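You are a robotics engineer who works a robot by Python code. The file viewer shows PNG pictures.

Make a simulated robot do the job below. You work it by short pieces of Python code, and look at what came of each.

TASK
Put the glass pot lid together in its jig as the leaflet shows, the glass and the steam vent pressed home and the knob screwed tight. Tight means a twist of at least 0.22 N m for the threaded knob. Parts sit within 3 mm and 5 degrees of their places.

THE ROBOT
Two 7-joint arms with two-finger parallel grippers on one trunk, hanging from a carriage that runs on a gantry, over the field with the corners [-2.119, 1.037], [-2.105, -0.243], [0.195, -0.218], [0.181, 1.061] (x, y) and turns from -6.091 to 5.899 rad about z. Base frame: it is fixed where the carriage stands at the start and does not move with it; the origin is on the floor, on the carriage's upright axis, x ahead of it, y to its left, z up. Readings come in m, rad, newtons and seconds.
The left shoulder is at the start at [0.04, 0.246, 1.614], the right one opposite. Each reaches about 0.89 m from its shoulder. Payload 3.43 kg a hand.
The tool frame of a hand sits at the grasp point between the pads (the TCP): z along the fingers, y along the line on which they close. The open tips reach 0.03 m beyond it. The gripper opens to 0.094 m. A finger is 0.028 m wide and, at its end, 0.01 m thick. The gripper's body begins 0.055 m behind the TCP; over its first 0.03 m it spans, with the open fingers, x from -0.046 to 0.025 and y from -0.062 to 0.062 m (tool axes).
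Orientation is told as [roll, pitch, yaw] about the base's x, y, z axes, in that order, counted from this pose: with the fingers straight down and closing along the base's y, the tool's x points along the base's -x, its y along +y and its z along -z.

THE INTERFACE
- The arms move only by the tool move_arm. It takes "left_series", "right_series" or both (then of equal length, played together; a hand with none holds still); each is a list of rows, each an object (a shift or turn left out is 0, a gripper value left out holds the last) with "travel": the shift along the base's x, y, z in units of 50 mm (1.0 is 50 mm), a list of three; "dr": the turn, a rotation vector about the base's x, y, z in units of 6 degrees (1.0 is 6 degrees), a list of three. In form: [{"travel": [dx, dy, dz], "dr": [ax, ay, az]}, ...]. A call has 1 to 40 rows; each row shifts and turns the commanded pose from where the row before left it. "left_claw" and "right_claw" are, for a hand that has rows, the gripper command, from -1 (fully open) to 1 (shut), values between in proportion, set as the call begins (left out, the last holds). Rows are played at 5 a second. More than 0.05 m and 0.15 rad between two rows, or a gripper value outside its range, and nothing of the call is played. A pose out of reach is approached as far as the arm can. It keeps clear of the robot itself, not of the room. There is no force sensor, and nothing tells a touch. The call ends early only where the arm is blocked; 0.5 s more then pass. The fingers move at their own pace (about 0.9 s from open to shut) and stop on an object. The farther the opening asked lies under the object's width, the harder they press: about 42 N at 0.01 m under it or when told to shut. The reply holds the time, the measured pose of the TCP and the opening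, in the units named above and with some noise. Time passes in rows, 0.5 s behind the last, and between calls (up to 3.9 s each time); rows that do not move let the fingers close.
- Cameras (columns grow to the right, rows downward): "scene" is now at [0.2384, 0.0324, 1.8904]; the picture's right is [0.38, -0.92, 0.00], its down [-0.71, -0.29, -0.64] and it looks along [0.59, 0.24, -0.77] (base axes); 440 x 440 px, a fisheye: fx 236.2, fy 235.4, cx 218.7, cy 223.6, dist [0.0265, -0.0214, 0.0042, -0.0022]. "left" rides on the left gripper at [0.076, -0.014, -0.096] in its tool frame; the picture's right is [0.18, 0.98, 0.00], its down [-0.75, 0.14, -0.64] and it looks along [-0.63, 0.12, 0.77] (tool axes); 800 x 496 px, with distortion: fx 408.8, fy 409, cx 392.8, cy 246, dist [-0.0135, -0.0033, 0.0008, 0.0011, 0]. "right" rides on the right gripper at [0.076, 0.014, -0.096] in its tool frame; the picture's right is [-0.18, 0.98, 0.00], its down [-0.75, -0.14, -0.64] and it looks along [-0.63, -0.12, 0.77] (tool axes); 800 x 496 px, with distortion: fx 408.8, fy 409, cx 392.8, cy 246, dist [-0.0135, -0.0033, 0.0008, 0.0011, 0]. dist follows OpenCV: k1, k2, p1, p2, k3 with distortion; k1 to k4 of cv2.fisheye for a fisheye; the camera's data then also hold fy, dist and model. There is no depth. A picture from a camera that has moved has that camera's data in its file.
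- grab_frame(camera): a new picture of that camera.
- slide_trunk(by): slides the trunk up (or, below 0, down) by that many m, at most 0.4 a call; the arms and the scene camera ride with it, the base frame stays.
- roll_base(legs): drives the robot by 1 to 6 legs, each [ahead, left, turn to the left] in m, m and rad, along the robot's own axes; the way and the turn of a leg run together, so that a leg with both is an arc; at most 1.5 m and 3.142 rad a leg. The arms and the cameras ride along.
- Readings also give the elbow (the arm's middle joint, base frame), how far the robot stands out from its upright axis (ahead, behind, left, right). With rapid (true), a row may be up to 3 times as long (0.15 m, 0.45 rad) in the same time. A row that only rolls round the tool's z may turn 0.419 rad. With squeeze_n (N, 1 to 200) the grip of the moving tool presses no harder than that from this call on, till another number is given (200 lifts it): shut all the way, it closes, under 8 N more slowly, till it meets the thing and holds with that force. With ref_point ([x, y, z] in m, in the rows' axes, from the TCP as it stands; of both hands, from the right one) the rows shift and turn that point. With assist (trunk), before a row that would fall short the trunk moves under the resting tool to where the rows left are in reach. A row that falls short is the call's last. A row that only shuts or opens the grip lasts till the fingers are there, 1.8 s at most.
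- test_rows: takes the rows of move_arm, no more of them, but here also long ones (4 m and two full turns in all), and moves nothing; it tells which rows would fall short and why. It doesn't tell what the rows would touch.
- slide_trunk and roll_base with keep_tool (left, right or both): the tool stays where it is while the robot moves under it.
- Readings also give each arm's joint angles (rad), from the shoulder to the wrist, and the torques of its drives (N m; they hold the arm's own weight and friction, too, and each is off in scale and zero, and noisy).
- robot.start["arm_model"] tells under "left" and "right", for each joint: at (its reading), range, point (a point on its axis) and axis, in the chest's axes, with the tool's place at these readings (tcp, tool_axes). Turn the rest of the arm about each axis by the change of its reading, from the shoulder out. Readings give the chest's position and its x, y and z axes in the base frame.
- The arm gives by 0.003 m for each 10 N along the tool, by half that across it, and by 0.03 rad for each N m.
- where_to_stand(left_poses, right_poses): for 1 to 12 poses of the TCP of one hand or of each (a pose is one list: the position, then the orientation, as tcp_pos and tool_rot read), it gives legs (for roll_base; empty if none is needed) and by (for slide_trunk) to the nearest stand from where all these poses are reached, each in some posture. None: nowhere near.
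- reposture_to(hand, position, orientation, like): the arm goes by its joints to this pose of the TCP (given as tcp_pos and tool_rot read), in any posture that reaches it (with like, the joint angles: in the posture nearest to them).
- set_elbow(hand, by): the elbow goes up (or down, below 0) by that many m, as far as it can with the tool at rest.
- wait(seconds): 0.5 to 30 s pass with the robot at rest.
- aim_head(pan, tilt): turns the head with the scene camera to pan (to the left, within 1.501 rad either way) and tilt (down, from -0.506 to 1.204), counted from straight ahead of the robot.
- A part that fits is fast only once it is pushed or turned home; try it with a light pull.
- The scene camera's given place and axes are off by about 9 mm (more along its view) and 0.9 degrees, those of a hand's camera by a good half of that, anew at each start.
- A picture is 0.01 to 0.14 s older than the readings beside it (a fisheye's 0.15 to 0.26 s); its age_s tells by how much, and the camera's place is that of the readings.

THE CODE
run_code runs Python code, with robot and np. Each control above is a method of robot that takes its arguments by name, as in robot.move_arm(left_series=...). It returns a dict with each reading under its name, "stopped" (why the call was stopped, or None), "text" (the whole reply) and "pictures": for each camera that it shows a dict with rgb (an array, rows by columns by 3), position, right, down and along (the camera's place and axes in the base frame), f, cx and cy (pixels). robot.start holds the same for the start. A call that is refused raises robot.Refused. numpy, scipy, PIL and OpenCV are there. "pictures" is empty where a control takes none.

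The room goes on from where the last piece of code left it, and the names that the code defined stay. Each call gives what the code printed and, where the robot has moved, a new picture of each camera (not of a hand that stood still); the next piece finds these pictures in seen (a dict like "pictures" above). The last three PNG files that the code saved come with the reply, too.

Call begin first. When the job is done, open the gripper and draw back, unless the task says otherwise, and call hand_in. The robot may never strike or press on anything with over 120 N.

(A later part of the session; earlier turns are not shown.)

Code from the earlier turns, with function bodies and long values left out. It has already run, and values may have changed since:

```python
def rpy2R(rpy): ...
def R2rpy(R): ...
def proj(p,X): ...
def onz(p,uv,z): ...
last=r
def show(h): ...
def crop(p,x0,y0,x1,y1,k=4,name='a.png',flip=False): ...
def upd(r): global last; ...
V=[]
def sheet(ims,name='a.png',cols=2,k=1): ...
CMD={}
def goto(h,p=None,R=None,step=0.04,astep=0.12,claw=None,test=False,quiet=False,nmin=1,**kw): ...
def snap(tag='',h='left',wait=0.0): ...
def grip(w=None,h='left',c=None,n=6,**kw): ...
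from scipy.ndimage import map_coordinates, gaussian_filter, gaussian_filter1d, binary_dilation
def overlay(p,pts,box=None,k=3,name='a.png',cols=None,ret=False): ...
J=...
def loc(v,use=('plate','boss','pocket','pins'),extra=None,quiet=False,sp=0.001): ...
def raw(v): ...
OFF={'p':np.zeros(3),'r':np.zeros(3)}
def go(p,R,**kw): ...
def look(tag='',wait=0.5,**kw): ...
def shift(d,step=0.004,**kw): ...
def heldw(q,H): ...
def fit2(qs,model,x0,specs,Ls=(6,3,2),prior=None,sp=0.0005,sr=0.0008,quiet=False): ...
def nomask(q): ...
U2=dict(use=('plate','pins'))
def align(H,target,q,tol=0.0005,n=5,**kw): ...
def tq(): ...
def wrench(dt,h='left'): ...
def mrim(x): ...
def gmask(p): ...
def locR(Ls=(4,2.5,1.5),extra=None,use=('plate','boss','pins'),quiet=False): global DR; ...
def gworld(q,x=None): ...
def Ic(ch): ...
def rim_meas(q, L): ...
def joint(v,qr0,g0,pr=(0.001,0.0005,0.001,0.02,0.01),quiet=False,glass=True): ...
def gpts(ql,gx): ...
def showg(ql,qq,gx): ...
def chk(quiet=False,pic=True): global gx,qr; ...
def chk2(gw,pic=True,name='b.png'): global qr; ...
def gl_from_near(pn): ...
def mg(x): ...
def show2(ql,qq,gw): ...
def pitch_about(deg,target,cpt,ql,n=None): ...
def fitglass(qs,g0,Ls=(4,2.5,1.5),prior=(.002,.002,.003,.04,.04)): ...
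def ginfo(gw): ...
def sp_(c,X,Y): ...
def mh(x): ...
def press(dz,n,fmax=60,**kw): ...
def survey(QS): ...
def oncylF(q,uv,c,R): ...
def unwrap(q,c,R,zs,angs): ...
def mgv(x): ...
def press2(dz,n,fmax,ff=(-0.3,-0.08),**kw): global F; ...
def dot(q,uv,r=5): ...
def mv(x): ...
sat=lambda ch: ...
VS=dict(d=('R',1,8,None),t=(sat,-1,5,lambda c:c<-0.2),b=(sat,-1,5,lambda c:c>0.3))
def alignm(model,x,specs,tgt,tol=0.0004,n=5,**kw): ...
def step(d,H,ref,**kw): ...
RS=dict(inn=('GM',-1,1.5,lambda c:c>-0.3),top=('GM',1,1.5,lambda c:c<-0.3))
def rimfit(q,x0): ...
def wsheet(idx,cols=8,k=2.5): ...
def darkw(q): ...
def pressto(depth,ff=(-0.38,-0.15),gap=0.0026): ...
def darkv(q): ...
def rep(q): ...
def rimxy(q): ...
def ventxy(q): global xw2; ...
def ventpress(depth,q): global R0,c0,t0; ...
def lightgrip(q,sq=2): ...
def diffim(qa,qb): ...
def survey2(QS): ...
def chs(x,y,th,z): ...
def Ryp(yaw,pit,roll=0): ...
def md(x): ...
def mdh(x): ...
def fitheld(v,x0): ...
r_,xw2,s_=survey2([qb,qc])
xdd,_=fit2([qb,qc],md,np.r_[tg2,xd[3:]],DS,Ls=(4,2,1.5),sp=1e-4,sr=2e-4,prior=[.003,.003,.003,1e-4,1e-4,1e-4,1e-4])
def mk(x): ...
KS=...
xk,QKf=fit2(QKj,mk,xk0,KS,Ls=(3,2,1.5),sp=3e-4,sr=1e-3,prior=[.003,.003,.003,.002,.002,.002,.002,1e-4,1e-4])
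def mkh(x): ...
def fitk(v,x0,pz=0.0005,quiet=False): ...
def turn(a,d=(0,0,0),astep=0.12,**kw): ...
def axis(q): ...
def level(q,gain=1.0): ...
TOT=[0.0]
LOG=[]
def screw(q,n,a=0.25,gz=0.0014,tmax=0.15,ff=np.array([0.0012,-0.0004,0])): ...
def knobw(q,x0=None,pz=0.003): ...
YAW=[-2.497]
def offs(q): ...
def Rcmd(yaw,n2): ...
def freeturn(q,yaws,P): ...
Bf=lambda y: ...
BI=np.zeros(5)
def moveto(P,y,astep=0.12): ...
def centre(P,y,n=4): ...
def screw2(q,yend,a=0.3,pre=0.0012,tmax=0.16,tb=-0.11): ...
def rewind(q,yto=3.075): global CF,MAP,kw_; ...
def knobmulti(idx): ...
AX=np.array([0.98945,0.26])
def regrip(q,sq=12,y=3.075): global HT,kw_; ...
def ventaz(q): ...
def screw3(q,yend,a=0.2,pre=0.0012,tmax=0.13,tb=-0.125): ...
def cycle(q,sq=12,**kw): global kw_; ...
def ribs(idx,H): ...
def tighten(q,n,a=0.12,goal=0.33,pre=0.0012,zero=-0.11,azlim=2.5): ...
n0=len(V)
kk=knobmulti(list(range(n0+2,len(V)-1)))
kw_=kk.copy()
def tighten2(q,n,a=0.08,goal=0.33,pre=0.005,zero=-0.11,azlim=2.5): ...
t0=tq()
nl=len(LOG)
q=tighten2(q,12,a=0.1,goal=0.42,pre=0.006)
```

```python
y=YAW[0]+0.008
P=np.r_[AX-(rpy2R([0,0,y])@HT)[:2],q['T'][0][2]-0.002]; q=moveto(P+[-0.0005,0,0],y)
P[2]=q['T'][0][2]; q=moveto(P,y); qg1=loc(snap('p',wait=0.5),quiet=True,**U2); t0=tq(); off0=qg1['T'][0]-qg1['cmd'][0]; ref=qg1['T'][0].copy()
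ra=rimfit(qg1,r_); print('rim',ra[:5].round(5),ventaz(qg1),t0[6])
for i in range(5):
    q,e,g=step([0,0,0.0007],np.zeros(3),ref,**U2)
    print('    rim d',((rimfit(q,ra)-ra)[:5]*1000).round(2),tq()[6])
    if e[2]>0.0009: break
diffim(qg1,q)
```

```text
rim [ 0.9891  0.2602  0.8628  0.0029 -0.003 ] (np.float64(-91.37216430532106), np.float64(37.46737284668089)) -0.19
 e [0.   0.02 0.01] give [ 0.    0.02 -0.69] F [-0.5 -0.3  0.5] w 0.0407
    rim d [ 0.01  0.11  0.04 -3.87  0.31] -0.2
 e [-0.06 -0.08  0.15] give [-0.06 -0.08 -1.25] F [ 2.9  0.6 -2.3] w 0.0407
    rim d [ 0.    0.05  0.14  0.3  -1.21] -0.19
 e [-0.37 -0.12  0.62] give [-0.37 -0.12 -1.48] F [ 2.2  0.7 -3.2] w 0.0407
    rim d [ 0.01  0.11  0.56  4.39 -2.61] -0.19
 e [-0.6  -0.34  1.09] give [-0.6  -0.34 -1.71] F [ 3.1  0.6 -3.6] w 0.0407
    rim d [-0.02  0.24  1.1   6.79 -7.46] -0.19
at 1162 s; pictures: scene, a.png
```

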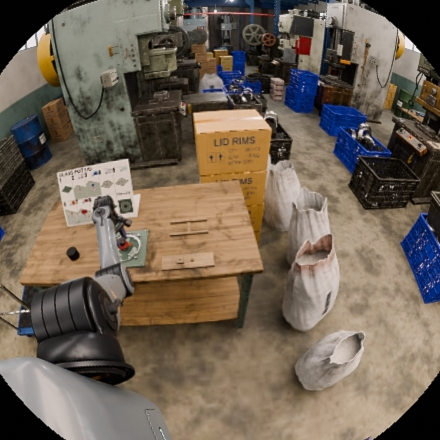

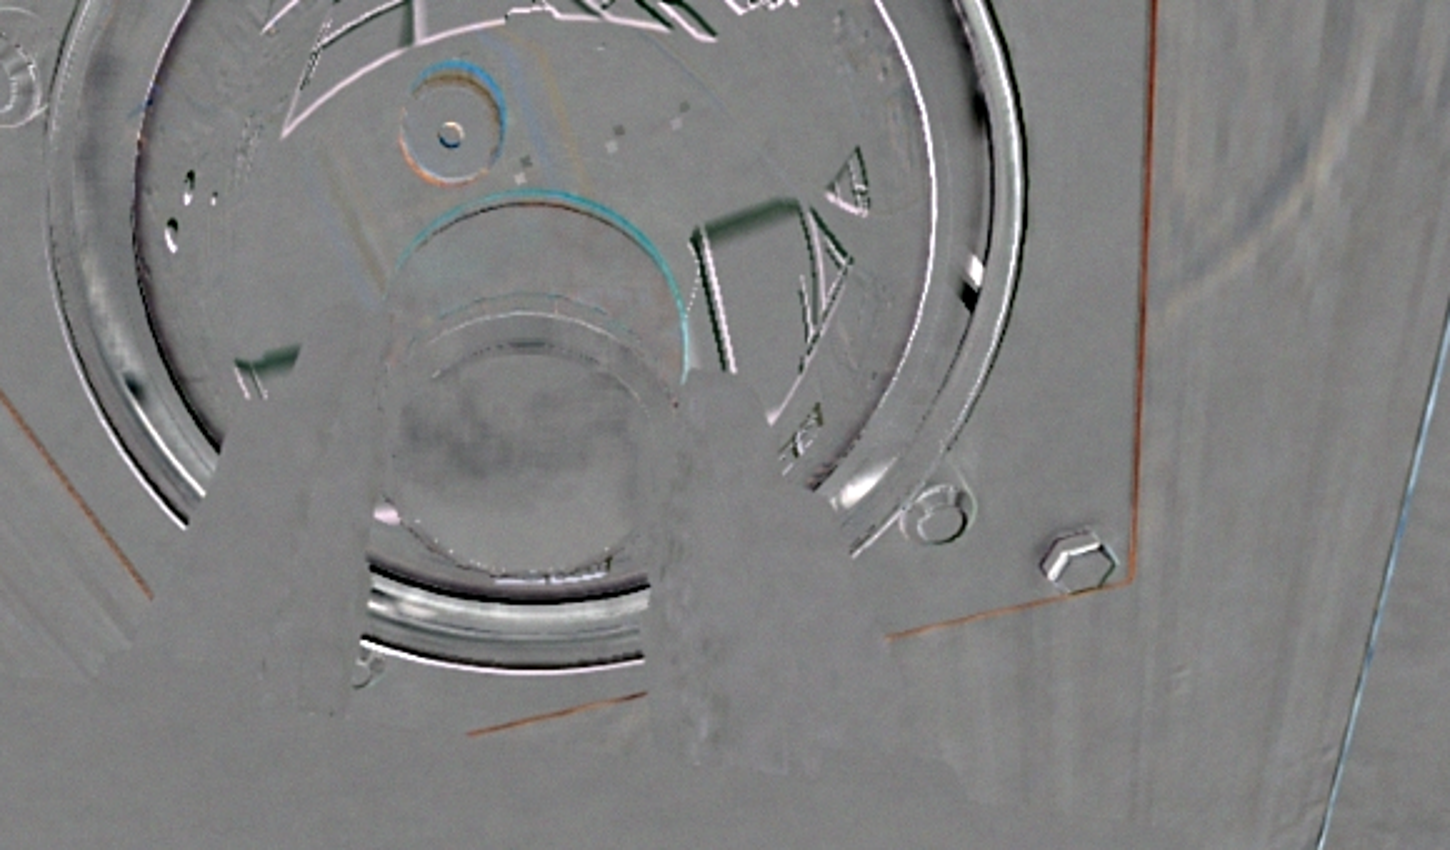

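```python
def ventaz2(q,dz):
    u=dot(q,dot(q,proj(q,np.r_[0.9885,0.2232,0.8905+dz]),r=7)); X=onz(q,u,0.8905+dz); r=rimfit(q,ra)
    return np.degrees(np.arctan2(X[1]-r[1],X[0]-r[0])).round(1),(r[:3]*1000).round(2),(r[3:5]*1000).round(0)
nl=len(V)-1; print(ventaz2(q,e[2]))
for i in range(4):
    turn(-0.016); YAW[0]+=0.016; q=loc(snap('p',wait=0.5),quiet=True,**U2); e=q['T'][0]-ref; az=ventaz2(q,e[2]); print((e*1000).round(2),'yaw %.3f'%R2rpy(q['T'][1])[2],az,tq()[6])
    if az[0]>-89.8: break
for i in range(7):
    q,e,g=step([0,0,-0.0007],np.zeros(3),ref,**U2); print('   ',ventaz2(q,max(e[2],0)),tq()[6])
    if e[2]<0.00012 and g[2]>-0.0006: break
ribs(list(range(nl,len(V))),HT)
```

```text
(np.float64(-91.7), array([989.13, 260.47, 863.9 ]), array([ 10., -10.]))
[-0.22 -0.5   1.99] yaw 1.079 (np.float64(-90.6), array([989.24, 260.54, 864.79]), array([11., -5.])) -0.11
[-0.44 -0.56  2.52] yaw 1.088 (np.float64(-90.1), array([989.15, 260.47, 865.32]), array([ 10., -10.])) -0.08
[-0.43 -0.66  3.02] yaw 1.110 (np.float64(-88.7), array([988.82, 260.39, 865.75]), array([11., -2.])) -0.14
 e [-0.32 -0.76  1.9 ] give [-0.32 -0.76 -0.2 ] F [-0.8  0.9  0. ] w 0.0407
    (np.float64(-88.7), array([989.08, 260.3 , 864.67]), array([11., -5.])) -0.09
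 e [-0.33 -0.74  1.88] give [-0.33 -0.74  0.48] F [-1.6  0.6 -0.1] w 0.0407
    (np.float64(-88.9), array([989.16, 260.01, 864.51]), array([19., -1.])) -0.1
 e [-0.24 -0.36  0.96] give [-0.24 -0.36  0.26] F [-0.9  1.  -0.1] w 0.0407
    (np.float64(-88.7), array([989.09, 260.35, 863.58]), array([16., -2.])) -0.11
 e [-0.13  0.03  0.13] give [-0.13  0.03  0.13] F [-2.2  1.7  1.4] w 0.0407
    (np.float64(-88.5), array([989.01, 260.37, 862.91]), array([ 1., -2.])) -0.07
 e [-0.04  0.4   0.02] give [-0.04  0.4   0.72] F [-2.5 -0.5  2.8] w 0.0407
    (np.float64(-88.5), array([989.09, 260.58, 862.75]), array([ 2., -2.])) -0.07
at 1169 s; pictures: scene, a.png
```

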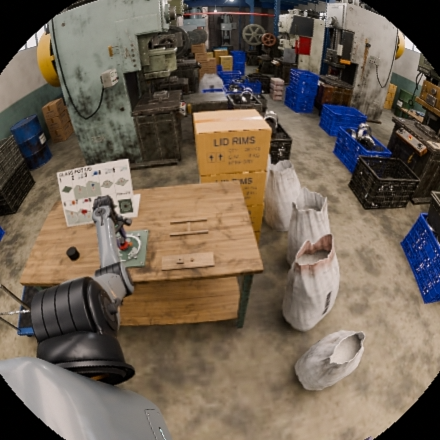

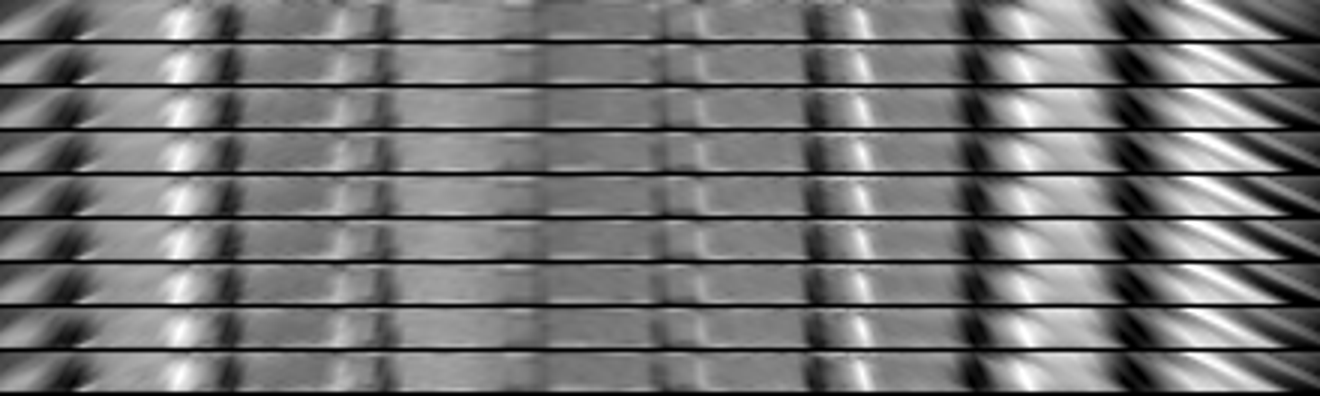

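```python
shift([0,0,0.0006]); grip(w=0.062,n=7,squeeze_n=200); shift([0,0,0.03],step=0.01); grip(c=-1)
q=look(quiet=True,**U2)
go([0.975,0.215,0.962],[0,0,1.2]); qb=look(**U2)
go([0.975,0.25,0.965],[0,-0.05,0]); qa=look(**U2)
go([0.98,0.25,0.962],[0,0,-0.9]); qc=look(**U2)
def final(QS):
    r,_=fit2(QS,mrim,r_,RS,Ls=(4,2,1.5),sp=1e-4,sr=2e-4,prior=[.002,.002,.002,.02,.02,.0001,.0001,.0001,.0001])
    v,_=fit2(QS,mv,xw2,VS,Ls=(5,2,1.5),sp=1e-4,sr=2e-4,prior=[.003,.003,.003,1e-5,1e-5,1e-5,1e-5])
    k,_=fit2(QS,mk,kw_,KS,Ls=(4,2,1.5),sp=1e-4,sr=2e-4,prior=[.003,.003,.003]+[1e-5]*6)
    d,_=fit2(QS,md,xdd,dict(t2=('R',-1,8,lambda c:c>0.5),b=('G',1,4,lambda c:c>0.4)),Ls=(4,2,1.5),sp=1e-4,sr=2e-4,prior=[.003,.003,.003,1e-5,1e-5,1e-5,1e-5])
    for n,x in (('rim',r),('knob',k),('disc',d)): print(n,'off jig centre mm',((x[:2]-J[:2])*1000).round(2),'z',x[2].round(4))
    print('rim tilt deg',np.degrees(r[3:5]).round(2),'vent azimuth %.1f dist %.2f top %.4f'%(np.degrees(np.arctan2(v[1]-r[1],v[0]-r[0])),1000*np.linalg.norm(v[:2]-r[:2]),v[2]))
    sheet([overlay(qq,[mv(v)['d'][0],mk(k)['top'][0][::2],md(d)['b'][0][::2]],(190,0,610,300),k=2,ret=True) for qq in QS],cols=2); return r,v,k,d
r_,xw2,kw_,xdd=final([qb,qa,qc])
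```

```text
width 0.0615
width 0.0937
left cmd [0.9789 0.2172 0.9585] [-0.0001 -0.0091  1.2062] | read-cmd mm [-2.4 -1.7  5.1] mrad [-2. -4. -6.] w 0.0937 q [0.035, 0.527, 1.501, 1.239, -0.019, -1.759, 0.958]
loc d [-1.  -0.3 -0.4 -1.6  0.8 -0.4] n [31, 0, 26] rms 0.28 TCP [0.9752 0.2144 0.9624] [-0.0032  0.0003  1.1976]
left cmd [0.9787 0.2529 0.961 ] [ 0.0099 -0.0506  0.0082] | read-cmd mm [-2.3 -1.   4.2] mrad [ 0. -1. -6.] w 0.0937 q [0.014, 0.586, 1.73, 1.155, -0.674, -1.712, 0.209]
loc d [-0.8 -0.2  0.1  0.3  3.1 -1.6] n [69, 0, 30] rms 0.28 TCP [0.9753 0.2517 0.9651] [ 0.0111 -0.0426  0.0012]
left cmd [0.9834 0.2511 0.9579] [ 0.0055 -0.0059 -0.8931] | read-cmd mm [-3.4 -1.1  4.6] mrad [ 0.  1. -4.] w 0.0937 q [-0.017, 0.702, 1.787, 0.955, -1.026, -1.71, -0.361]
loc d [-0.3  0.7  0.1  2.5  1.9 -0.3] n [70, 0, 32] rms 0.28 TCP [0.9797 0.251  0.9626] [ 0.0049  0.0046 -0.8958]
fit [ 0.9891   0.26036  0.86306  0.00047  0.00235  0.0808   0.01062  0.0698  -0.00065] sd [0.1  0.09 0.21 2.44 2.88 0.07 0.1  0.07 0.1 ] n 135 rms 0.39
fit [0.99002 0.2234  0.89058 0.00688 0.00895 0.00142 0.00079] sd [0.1  0.07 0.18 0.01 0.01 0.01 0.01] n 151 rms 0.29
fit [0.98925 0.26027 0.91845 0.018   0.02102 0.0025  0.0083  0.012   0.02724] sd [0.08 0.07 0.12 0.01 0.01 0.01 0.01 0.01 0.01] n 263 rms 0.44
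fit [0.98894 0.26035 0.88235 0.02502 0.00495 0.00362 0.00798] sd [0.11 0.09 0.27 0.01 0.01 0.01 0.01] n 122 rms 0.45
rim off jig centre mm [-0.36  0.45] z 0.8631
knob off jig centre mm [-0.21  0.35] z 0.9185
disc off jig centre mm [-0.52  0.43] z 0.8824
rim tilt deg [0.03 0.13] vent azimuth -88.6 dist 36.97 top 0.8906
at 1182 s; pictures: scene, left, a.png
```

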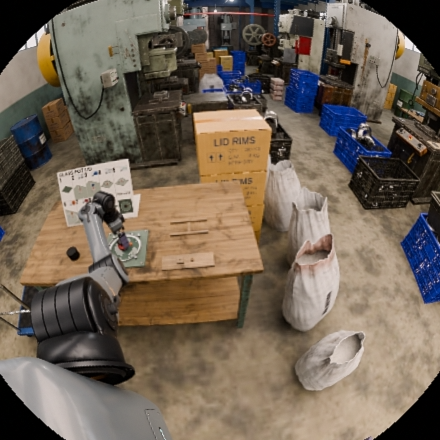

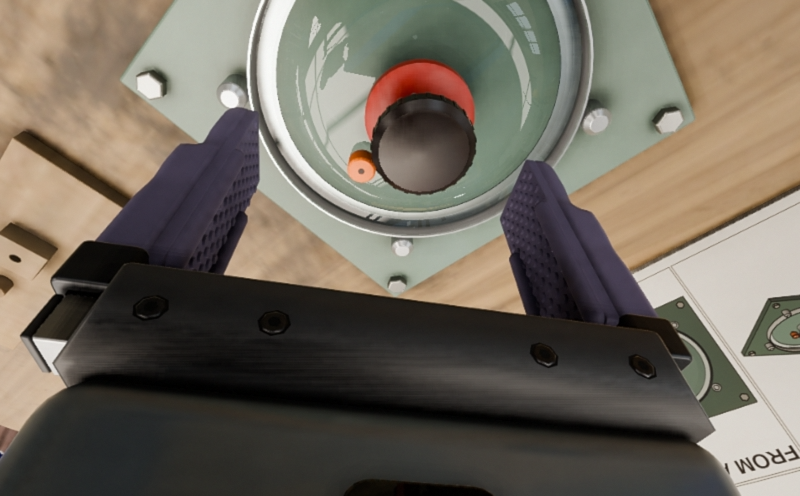

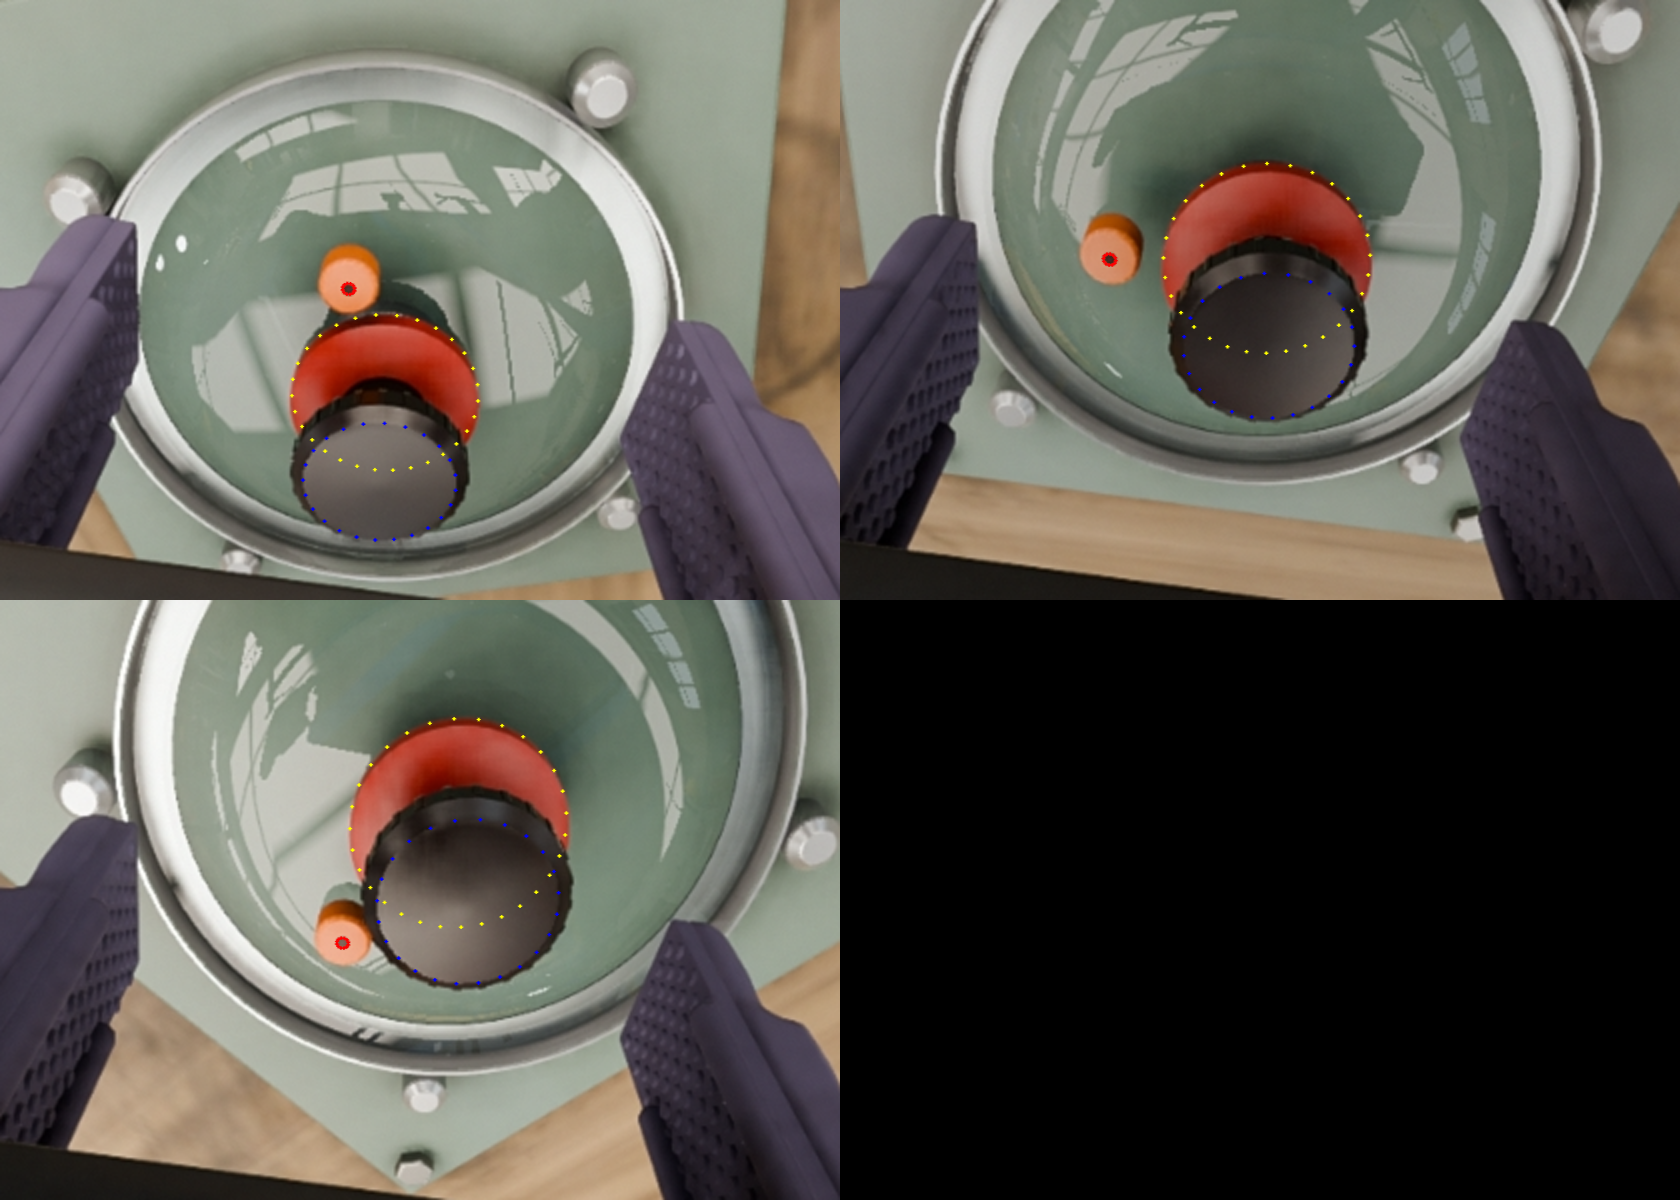

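```python
go([0.990,0.2555,0.955],[0,0,0]); grip(w=0.089,n=3); q=look(quiet=True,**U2)
go([0.990,0.2555,0.93],[0,0,0],step=0.008); q=look(quiet=True,**U2)
go([0.990,0.2555,0.917],[0,0,0],step=0.005); q=look(quiet=True,**U2)
q=align(np.zeros(3),[0.990,0.2555,0.9145],q,tol=0.0008,n=3,**U2)
def vk(q):
    nomask(q)
    v,_=fit2([q],mv,xw2,dict(d=('R',1,8,None)),Ls=(4,2,1.5),sp=1e-6,sr=1e-6,prior=[.003,.003,1e-6,1e-6,1e-6,1e-4,1e-6],quiet=True)
    k,_=fit2([q],mk,kw_,KS,Ls=(4,2,1.5),sp=1e-6,sr=1e-6,prior=[.003,.003,1e-6]+[1e-6]*6,quiet=True); q.pop('mask'); r=rimxy(q)
    print('w',last['left_grip_width'],'tcp y %.2f'%(q['T'][0][1]*1000),'vent',(v[:2]*1000).round(2),'knob',(k[:2]*1000).round(2),'rim',(r*1000).round(2),'knob-vent %.2f rim-vent %.2f'%(1000*(k[1]-v[1]),1000*(r[1]-v[1])))
    return v,k,r
qn0=loc(snap('n',wait=0.5),quiet=True,**U2); b0=vk(qn0)
wt=2*(qn0['T'][0][1]-(xw2[1]-0.0069)-0.0002); print('touch width',wt)
```

```text
left cmd [0.9937 0.2556 0.9503] [-0.0078 -0.0071  0.0027] | read-cmd mm [-4.  -2.   4.1] mrad [-0. -2. -2.] w 0.0937 q [-0.01, 0.654, 1.698, 1.014, -0.571, -1.677, 0.147]
width 0.0887
left cmd [0.9949 0.2572 0.9259] [-0.002  -0.0066  0.0025] | read-cmd mm [-1.5  0.2  5.1] mrad [-6. -2. -2.] w 0.0887 q [-0.045, 0.668, 1.674, 0.922, -0.539, -1.588, 0.14]
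left cmd [0.9932 0.2558 0.9125] [ 0.0043 -0.0056  0.0027] | read-cmd mm [-3.8 -0.9  3.7] mrad [-2. -4. -1.] w 0.0887 q [-0.056, 0.656, 1.648, 0.904, -0.525, -1.55, 0.145]
 err mm [-0.31 -0.58  2.25] deg [ 0.12 -0.18  0.  ] true-cmd [-3.52 -0.85  4.24]
 err mm [-0.38  0.52 -0.01] deg [ 0.11 -0.13  0.02] true-cmd [-3.75 -0.04  4.23]
w 0.0887 tcp y 255.97 vent [990.25 223.43] knob [989.53 260.28] rim [989.43 260.46] knob-vent 36.84 rim-vent 37.03
touch width 0.07852865758445694
at 1191 s; pictures: scene, left
```

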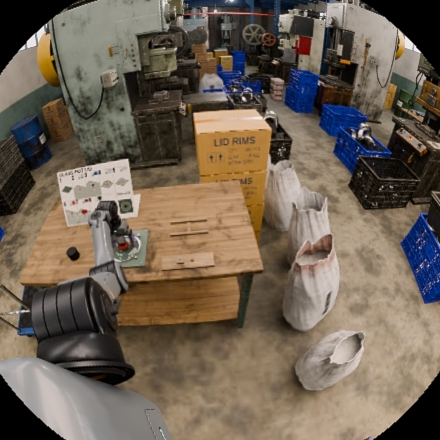

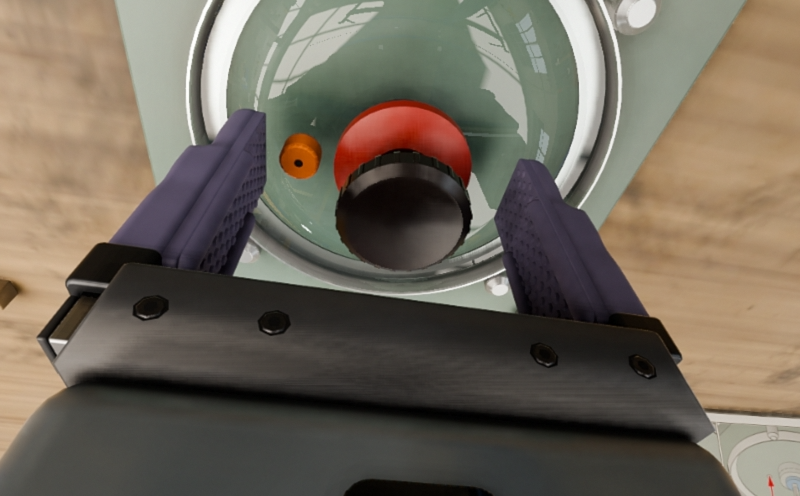

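```python
for w in (wt-0.0004,wt-0.0012,wt-0.002):
    grip(w=w,n=9,squeeze_n=1); qn=loc(snap('n',wait=0.5),quiet=True,**U2); b=vk(qn)
    if b[0][1]-b0[0][1]>0.0003 or b[1][1]-b0[1][1]>0.0002: break
grip(w=0.089,n=8); qn1=loc(snap('n',wait=0.5),quiet=True,**U2); b1=vk(qn1)
sheet([overlay(qq,[],(255,120,345,200),k=6,ret=True) for qq in (qn0,qn,qn1)],cols=3)
```

```text
width 0.0796
w 0.0759 tcp y 254.48 vent [990.32 223.47] knob [989.56 260.2 ] rim [989.4  260.57] knob-vent 36.72 rim-vent 37.10
width 0.078
w 0.078 tcp y 255.37 vent [990.65 223.61] knob [989.69 260.39] rim [989.65 260.6 ] knob-vent 36.77 rim-vent 36.98
width 0.0769
w 0.0769 tcp y 255.35 vent [990.64 224.1 ] knob [989.72 260.43] rim [989.49 260.58] knob-vent 36.33 rim-vent 36.48
width 0.0889
w 0.0889 tcp y 255.33 vent [990.62 224.09] knob [989.68 260.45] rim [989.55 260.68] knob-vent 36.36 rim-vent 36.59
at 1203 s; pictures: scene, a.png
```

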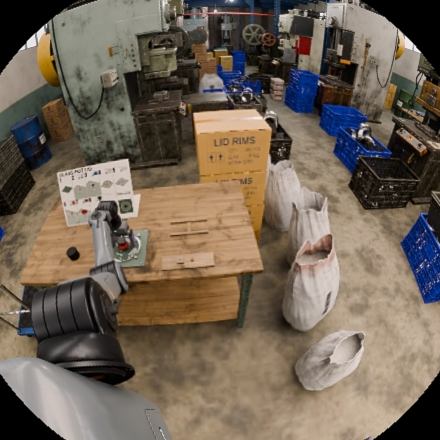

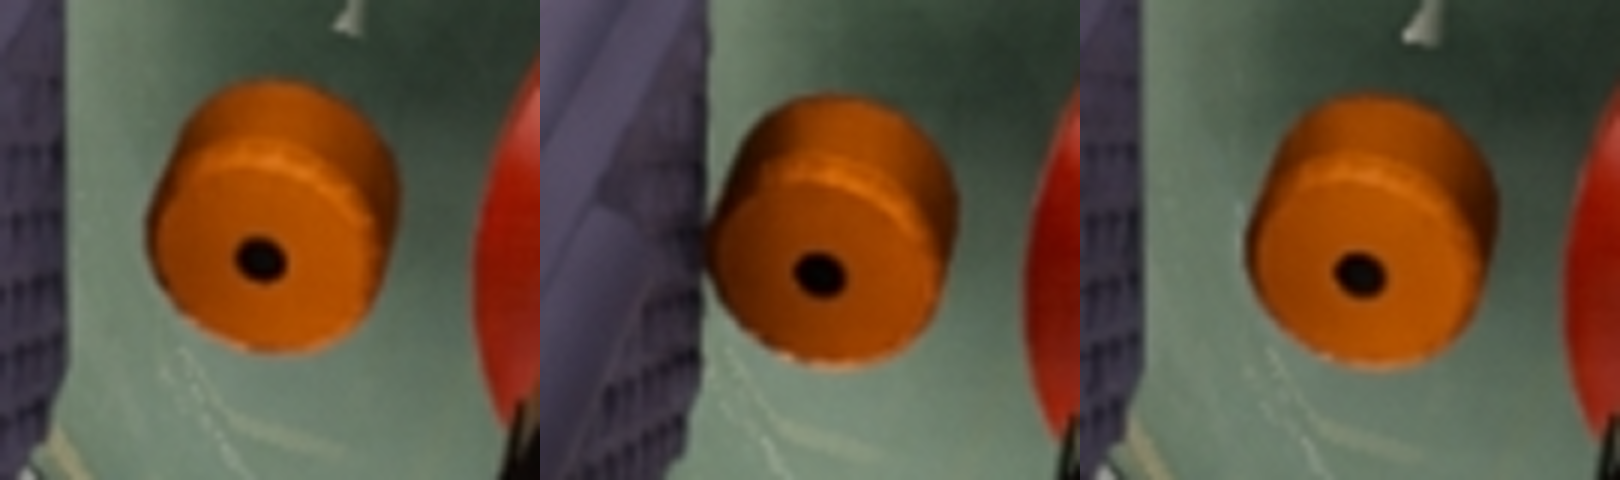

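```python
shift([0,0,0.04],step=0.008); grip(c=-1,n=3,squeeze_n=200)
q=look(quiet=True,**U2)
go([0.9903,0.214,0.96],[0,0,1.57]); q=look(quiet=True,**U2); grip(w=0.03,n=4)
go([0.9903,0.2195,0.935],[0,0,1.57],step=0.008); q=look(quiet=True,**U2); qv0=q; c0_=vk(q)
grip(c=1,n=4)
q=align(np.zeros(3),[c0_[0][0]-0.0003,0.2195,0.9235],q,tol=0.0007,n=4,**U2)
```

```text
width 0.0942
left cmd [0.9943 0.2148 0.9556] [-0.0032  0.001   1.5724] | read-cmd mm [-2.3  0.8  4.3] mrad [ 1. -1. -4.] w 0.0942 q [0.044, 0.592, 1.429, 1.131, 0.239, -1.724, 1.126]
width 0.03
left cmd [0.9927 0.221  0.9307] [-0.001  -0.0052  1.5797] | read-cmd mm [-3.4  0.7  5.7] mrad [-6. -1. -8.] w 0.03 q [0.045, 0.585, 1.454, 1.072, 0.236, -1.656, 1.115]
w 0.03 tcp y 220.37 vent [990.47 224.05] knob [989.46 260.5 ] rim [989.29 260.78] knob-vent 36.45 rim-vent 36.74
width 0.0001
 err mm [-0.54  0.87 12.02] deg [-0.15  0.51 90.03] true-cmd [-3.02 -0.61  4.82]
 err mm [-0.72 -0.26 -0.54] deg [-0.15  0.5  90.03] true-cmd [-3.47 -0.88  4.28]
 err mm [0.36 0.69 0.53] deg [-0.18  0.51 90.02] true-cmd [-3.11 -0.06  5.08]
at 1217 s; pictures: scene, left
```

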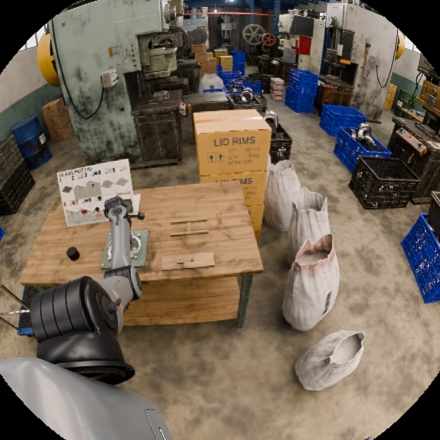

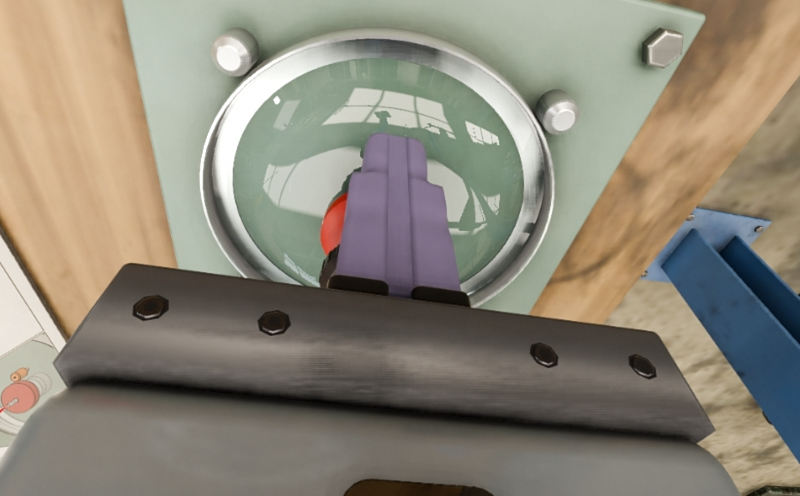

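```python
t0=tq(); off0=q['T'][0]-q['cmd'][0]; ref=np.array([q['T'][0][0],q['T'][0][1],0.9212]); path=[CMD['left'][0].copy()]; R0=CMD['left'][1]; e=q['T'][0]-ref
for i in range(15):
    d=np.array([0,0,-0.001]) if e[2]>0.0003 else np.array([-0.0004,-0.00008,-0.001])
    q,e,g=step(d,np.zeros(3),ref,**U2); path.append(CMD['left'][0].copy())
    if wrench(tq()-t0)[2]>12.3 or g[2]>0.0095: break
upd(robot.wait(seconds=0.7))
for p in path[-2::-2]: goto('left',p,R0,step=0.002,quiet=True)
goto('left',path[0]+[0,0,0.011],R0,step=0.003,quiet=True); grip(w=0.03,n=4)
q=look(quiet=True,**U2); c1_=vk(q)
```

```text
e [-17.84  13.01   2.3 ] give [-17.84  13.01   0.47] F [-1.8 -0.6  0.4] w 0.0001
 e [-17.44  13.34  -0.23] give [-17.44  13.34  -1.06] F [0.4 0.2 0.1] w 0.0001
 e [-17.25  13.04  -0.34] give [-16.85  13.12  -0.17] F [ 2.3 -0.6  0.7] w 0.0001
 e [-17.4   13.06  -0.28] give [-16.6   13.22   0.89] F [ 1.  -0.2  2.2] w 0.0001
 e [-18.72  13.05   0.01] give [-17.52  13.29   2.18] F [-0.8  0.3  4.3] w 0.0001
 e [-18.81  13.12  -0.08] give [-17.21  13.44   3.09] F [-2.2  0.   6.9] w 0.0001
 e [-18.49  12.95   0.04] give [-16.49  13.35   4.21] F [0.4 0.4 7.3] w 0.0001
 e [-18.51  13.35   0.1 ] give [-16.11  13.83   5.27] F [-1.8 -0.7  9.9] w 0.0001
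 e [-18.88  13.2   -0.18] give [-16.08  13.76   5.99] F [ 0.8 -0.2 10.6] w 0.0001
 e [-18.86  13.19  -0.22] give [-15.66  13.83   6.95] F [-2.6 -1.3 13.6] w 0.0001
width 0.0301
w 0.0301 tcp y 231.56 vent [989.97 223.38] knob [987.73 260.49] rim [989.07 259.91] knob-vent 37.12 rim-vent 36.53
at 1233 s; pictures: scene, left
```

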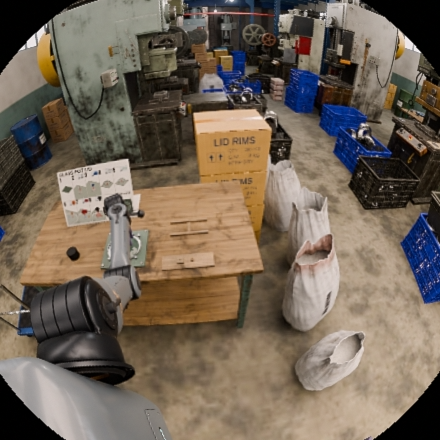

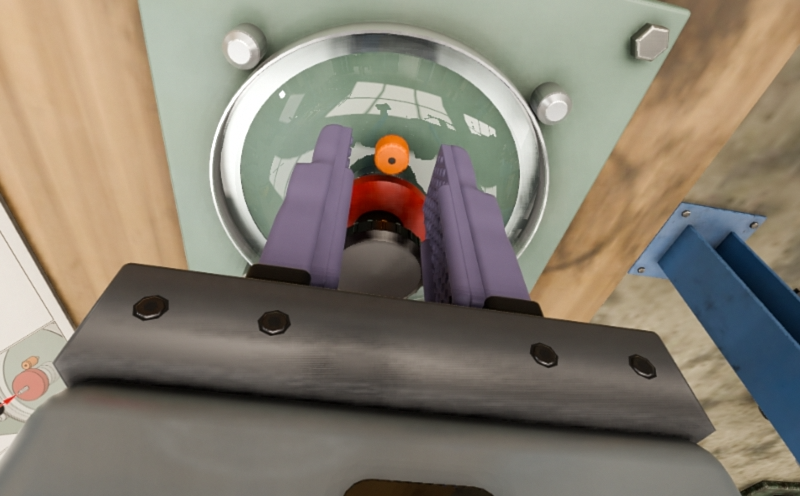

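```python
show('left'); print('cmd',CMD['left'][0],last['chest position'],last['robot x, y, heading'])
for v in V[-14:]: print(v['tcp'][0].round(4),v['cmd'][0].round(4),np.round(v['position'],4),raw(v)['T'][0].round(4))
```

```text
left pos [0.9922, 0.2196, 0.935] rot [0.002, -0.004, 1.572] w 0.0301 
   q [0.047, 0.595, 1.445, 1.052, 0.244, -1.653, 1.112] tq [1.86, 20.32, 0.19, 8.04, -0.06, -0.06, -0.08] elbow [0.6434, 0.1241, 1.1263]
cmd [0.9936 0.2202 0.93  ] [0.188, 0.0299, 1.3889] [0.19, 0.0343, -1.253]
[0.9893 0.2218 0.9366] [0.9927 0.221  0.9307] [1.0043 0.1444 1.0319] [0.9898 0.221  0.9362]
[0.9899 0.2195 0.923 ] [0.9929 0.2201 0.9187] [1.0038 0.1436 1.0196] [0.9899 0.2195 0.9233]
[0.9901 0.221  0.924 ] [0.9936 0.2202 0.919 ] [1.0049 0.1441 1.0208] [0.9906 0.2205 0.9244]
[0.9909 0.2207 0.9241] [0.9936 0.2202 0.918 ] [1.0061 0.1441 1.0192] [0.9727 0.2336 0.9236]
[0.9917 0.2205 0.9216] [0.9936 0.2202 0.917 ] [1.0062 0.1444 1.0164] [0.9731 0.2337 0.921 ]
[0.9916 0.2205 0.9216] [0.9932 0.2202 0.916 ] [1.006  0.1444 1.0164] [0.973  0.2337 0.9209]
[0.9915 0.2205 0.9216] [0.9928 0.2201 0.915 ] [1.0059 0.1445 1.0164] [0.9729 0.2337 0.9209]
[0.9901 0.2209 0.9217] [0.9924 0.22   0.914 ] [1.0056 0.1437 1.017 ] [0.9718 0.2336 0.9216]
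[0.9902 0.2209 0.9217] [0.992  0.2199 0.913 ] [1.0058 0.1437 1.017 ] [0.9719 0.2336 0.9216]
[0.9901 0.2209 0.9217] [0.9916 0.2198 0.912 ] [1.0055 0.1437 1.017 ] [0.9718 0.2336 0.9215]
[0.9901 0.2209 0.9217] [0.9912 0.2198 0.911 ] [1.0056 0.1437 1.017 ] [0.9717 0.2336 0.9215]
[0.99   0.2209 0.9217] [0.9908 0.2197 0.91  ] [1.0057 0.1443 1.017 ] [0.972  0.234  0.9215]
[0.9901 0.2209 0.9216] [0.9904 0.2196 0.909 ] [1.0057 0.1443 1.0169] [0.972  0.2339 0.9214]
[0.9922 0.2196 0.935 ] [0.9936 0.2202 0.93  ] [1.0081 0.1422 1.0298] [0.974  0.2322 0.9347]
at 1233 s; pictures: none, as the robot has not moved
```

```python
R0=np.diag([-1.,1,-1]); OFF['p']=np.zeros(3); OFF['r']=np.zeros(3)
print(R2rpy(CMD['left'][1]),last['left_tool_rot'])
q=look(**U2); c1_=vk(q)
```

```text
[-0.0015 -0.0165  1.5821] [0.002, -0.004, 1.572]
loc d [-1.2  0.7 -0.3 -0.4  0.5  1.3] n [54, 0, 24] rms 0.24 TCP [0.9917 0.2197 0.9342] [ 0.0024 -0.0033  1.5738]
w 0.0301 tcp y 219.68 vent [990.38 223.57] knob [989.42 260.39] rim [989.16 260.61] knob-vent 36.82 rim-vent 37.03
at 1234 s; pictures: scene
```

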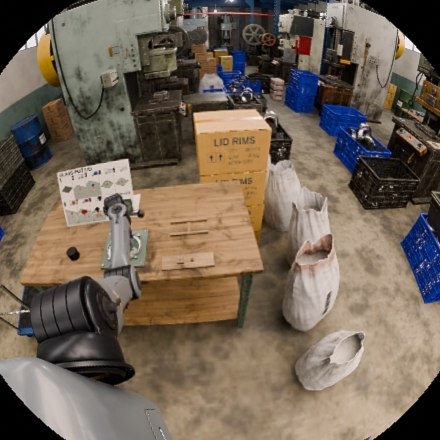

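```python
shift([0,0,0.026],step=0.008); grip(w=0.06,n=4); q=look(quiet=True,**U2)
kw_[:2]=c1_[1][:2]; Pk=np.r_[kw_[:2],kw_[2]+0.0168]
go(Pk+[0,0,0.024],[0,0,1.3],step=0.015); q=look(quiet=True,**U2)
go(Pk+[0,0,0.002],[0,0,1.3],step=0.008); q=look(quiet=True,**U2)
q=align(np.zeros(3),Pk,q,tol=0.0005,n=7,**U2); print(axis(q))
```

```text
width 0.0602
left cmd [0.9915 0.2607 0.9556] [ 0.0005 -0.0139  1.3081] | read-cmd mm [-1.1  0.6  4.8] mrad [-13.   6. -11.] w 0.0602 q [-0.007, 0.632, 1.553, 1.068, 0.108, -1.702, 0.883]
left cmd [0.9914 0.2607 0.9326] [-0.0019 -0.0124  1.3079] | read-cmd mm [-1.3  0.1  6.5] mrad [-9.  7. -8.] w 0.0602 q [-0.002, 0.63, 1.557, 1.009, 0.11, -1.641, 0.88]
 err mm [ 0.02 -0.19  2.68] deg [ 0.15 -0.07 74.51] true-cmd [-1.99 -0.54  5.29]
 err mm [ 0.04 -0.13  0.68] deg [ 0.16 -0.04 74.52] true-cmd [-1.96 -0.58  5.97]
[ 0.1408 -0.0839]
at 1241 s; pictures: scene, left
```

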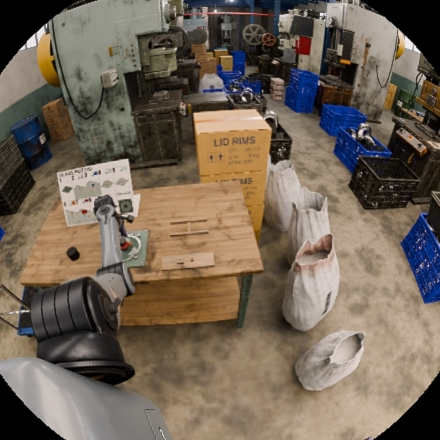

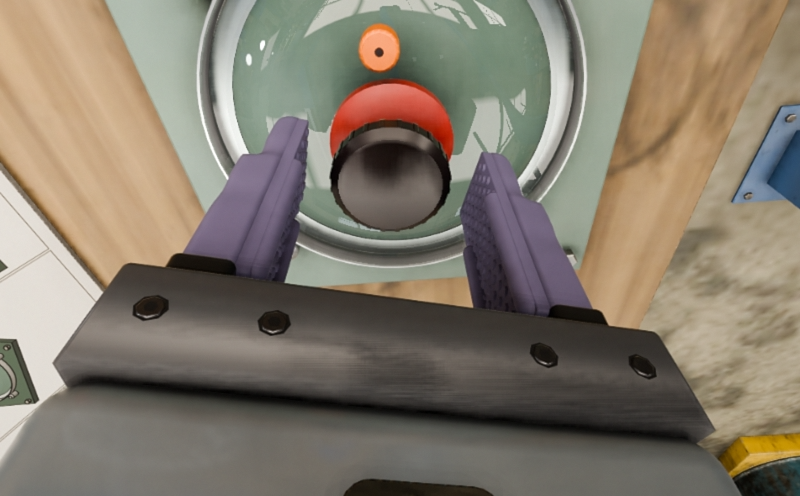

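```python
grip(w=0.046,n=4,squeeze_n=200); grip(c=1,n=9,squeeze_n=9)
qg1=loc(snap('p',wait=0.5),quiet=True,**U2); t0=tq(); off0=qg1['T'][0]-qg1['cmd'][0]; ref=qg1['T'][0].copy()
ra=rimfit(qg1,r_); print('rim',ra[:5].round(5))
for i in range(5):
    q,e,g=step([0,0,0.0006],np.zeros(3),ref,**U2)
    print('    rim d',((rimfit(q,ra)-ra)[:5]*1000).round(2))
    if e[2]>0.0007: break
```

```text
width 0.0461
width 0.0408
rim [ 0.9892  0.2607  0.8628 -0.0031 -0.0011]
 e [-0.1  -0.41  0.01] give [-0.1  -0.41 -0.59] F [0.4 1.1 0.2] w 0.0408
    rim d [-0.08 -0.36  0.05 -0.36  0.85]
 e [-0.14 -0.48 -0.01] give [-0.14 -0.48 -1.21] F [ 0.8  1.5 -0.4] w 0.0408
    rim d [-0.14 -0.36  0.07 -1.02  0.21]
 e [-0.19 -0.42  0.  ] give [-0.19 -0.42 -1.8 ] F [ 0.5  0.  -2.6] w 0.0408
    rim d [-0.16 -0.32  0.03 -2.39  1.21]
 e [-0.28 -0.64  0.76] give [-0.28 -0.64 -1.64] F [ 2.1  0.4 -3.8] w 0.0408
    rim d [-0.1  -0.45  0.85 -1.83 -0.98]
at 1249 s; pictures: scene, left
```

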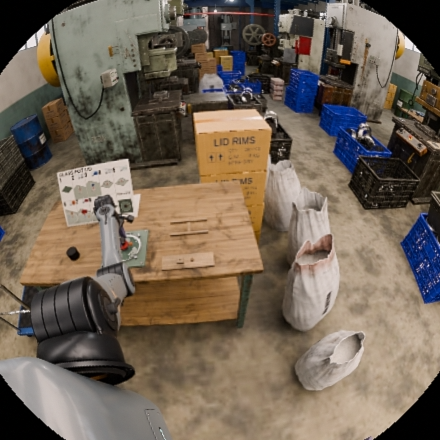

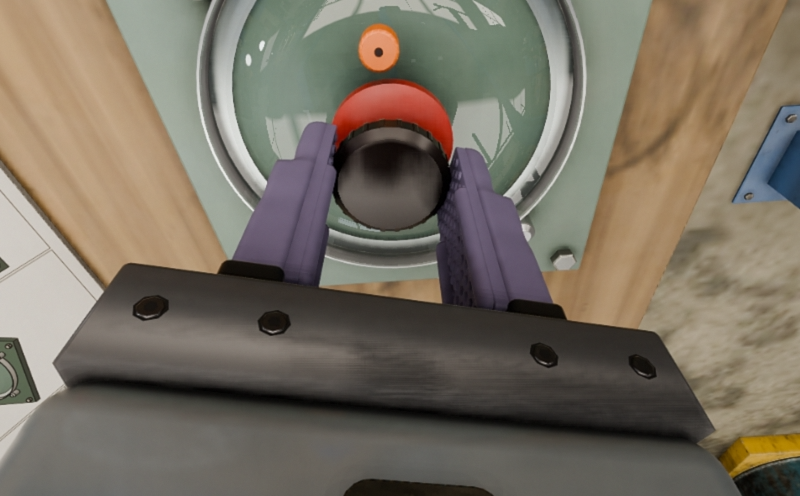

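```python
for i in range(7):
    q,e,g=step([0.00005,0.00005,-0.0005],np.zeros(3),ref,**U2)
    if e[2]<0.0001 and g[2]>-0.0007: break
print('    rim d',((rimfit(q,ra)-ra)[:5]*1000).round(2))
inow=len(V)-1; iend=LOG[-1][3]
def ribphase(i):
    qq=loc(V[i],quiet=True,**U2); x,qt=fitk(qq,np.r_[0,0,0.017,0,0],pz=0.001,quiet=True); a=np.linspace(-0.8,0.8,320); out=[]
    for d in np.linspace(0.0035,0.0075,8):
        u=proj(qt,np.c_[x[0]+0.0212*np.cos(a),x[1]+0.0212*np.sin(a),0*a+x[2]+d]); out.append(map_coordinates(V[i]['rgb'].astype(float).mean(2),u.T[::-1],order=1))
    o=np.mean(out,0); o=np.abs(np.gradient(gaussian_filter1d(o,1.5))); ph=np.angle((o*np.exp(24j*a)).sum())/24
    yaw=np.arctan2(-qq['T'][1][1,0],-qq['T'][1][0,0]); az=ventaz(qq)[0]
    return np.degrees(yaw-ph)-az, az, np.degrees(yaw)
for i in (iend,iend+3,iend+12,inow-3,inow): r=ribphase(i); print(i,V[i]['w'],'knob against lid (mod 15 deg) %.1f  vent az %.1f yaw %.1f'%(r[0]%15,r[1],r[2]))
grip(w=0.062,n=7,squeeze_n=200); shift([0,0,0.03],step=0.008); grip(c=-1,n=4)
```

```text
e [-0.16 -0.56  0.03] give [-0.21 -0.61 -1.87] F [ 1.   0.1 -2.3] w 0.0408
 e [-0.14 -0.57  0.01] give [-0.24 -0.67 -1.39] F [ 1.5  0.3 -0.4] w 0.0408
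 e [-0.14 -0.55  0.02] give [-0.29 -0.7  -0.88] F [ 0.7 -0.3 -0.1] w 0.0408
 e [-0.12 -0.6   0.04] give [-0.32 -0.8  -0.36] F [-0.1 -0.4  1.9] w 0.0408
    rim d [-0.12 -0.52  0.02  0.23  1.88]
681 0.0407 knob against lid (mod 15 deg) 1.0  vent az -91.0 yaw 61.7
684 0.0407 knob against lid (mod 15 deg) 0.4  vent az -91.0 yaw 61.0
693 0.0407 knob against lid (mod 15 deg) 0.9  vent az -88.3 yaw 63.8
736 0.0408 knob against lid (mod 15 deg) 0.7  vent az -88.1 yaw 74.5
739 0.0408 knob against lid (mod 15 deg) 0.9  vent az -88.1 yaw 74.5
width 0.0616
width 0.0938
at 1257 s; pictures: scene, left
```

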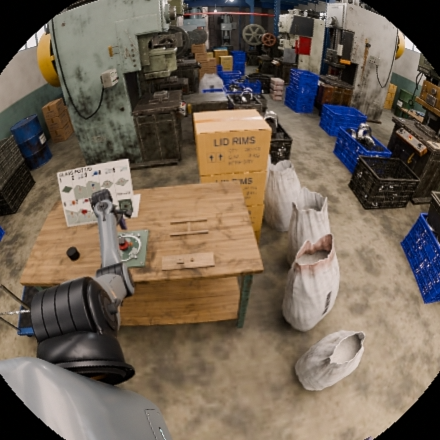

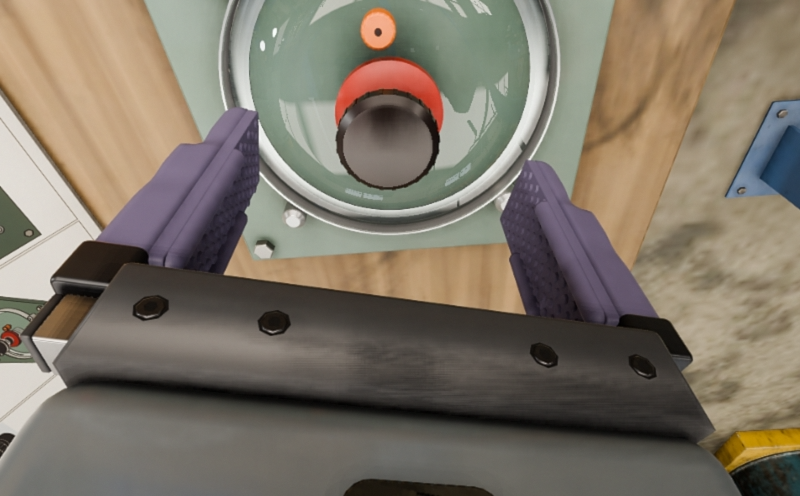

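```python
q=look(quiet=True,**U2)
go([0.975,0.215,0.964],[0,0,1.2],quiet=True); qb=look(quiet=True,**U2)
go([0.975,0.25,0.966],[0,-0.05,0],quiet=True); qa=look(quiet=True,**U2)
go([0.98,0.25,0.964],[0,0,-0.9],quiet=True); qc=look(quiet=True,**U2)
r_,xw2,kw_,xdd=final([qb,qa,qc])
OFF['p']=np.zeros(3); OFF['r']=np.zeros(3)
goto('left',[0.92,0.245,0.985],[0,-0.4,0],quiet=True)
goto('left',[0.875,0.245,0.955],[0,-0.75,0]); qs=raw(snap('side',wait=0.5))
c=proj(qs,[0.9895,0.26,0.885]).astype(int); crop(qs,max(c[0]-200,0),max(c[1]-110,0),c[0]+200,c[1]+110,k=4,name='b.png',flip=True)
goto('left',[0.78,0.22,1.08],[0,-0.7,0]); show('left')
```

```text
fit [ 0.98906  0.26003  0.86291  0.00124  0.0017   0.08079  0.01063  0.06981 -0.00067] sd [0.1  0.09 0.21 2.41 2.79 0.07 0.1  0.07 0.1 ] n 137 rms 0.38
fit [0.99024 0.22301 0.89066 0.00688 0.00895 0.00142 0.00079] sd [0.1  0.08 0.19 0.01 0.01 0.01 0.01] n 150 rms 0.29
fit [0.98935 0.25975 0.91855 0.018   0.02102 0.0025  0.0083  0.012   0.02724] sd [0.08 0.07 0.12 0.01 0.01 0.01 0.01 0.01 0.01] n 269 rms 0.45
fit [0.98903 0.25988 0.8824  0.02502 0.00495 0.00362 0.00798] sd [0.11 0.09 0.28 0.01 0.01 0.01 0.01] n 121 rms 0.42
rim off jig centre mm [-0.41  0.12] z 0.8629
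knob off jig centre mm [-0.12 -0.16] z 0.9186
disc off jig centre mm [-0.43 -0.03] z 0.8824
rim tilt deg [0.07 0.1 ] vent azimuth -88.2 dist 37.04 top 0.8907
left cmd [0.875 0.245 0.955] [ 0.   -0.75  0.  ] | read-cmd mm [-1.7 -0.9  4.7] mrad [ 7. 13. -7.] w 0.0938 q [0.33, 0.073, 2.175, 1.854, -0.862, -1.171, -0.148]
left cmd [0.78 0.22 1.08] [ 0.  -0.7  0. ] | read-cmd mm [-3.4 -0.8  4.7] mrad [ 2. 13. -6.] w 0.0938 q [1.121, 0.497, 2.475, 2.381, -1.056, -1.749, -0.819]
left pos [0.7766, 0.2192, 1.0847] rot [0.003, -0.687, -0.008] w 0.0938 
   q [1.121, 0.497, 2.475, 2.381, -1.056, -1.749, -0.819] tq [5.79, 4.87, -6.67, 4.42, -0.56, 0.28, -0.07] elbow [0.6854, -0.1109, 1.2437]
at 1270 s; pictures: scene, left, a.png, b.png
```

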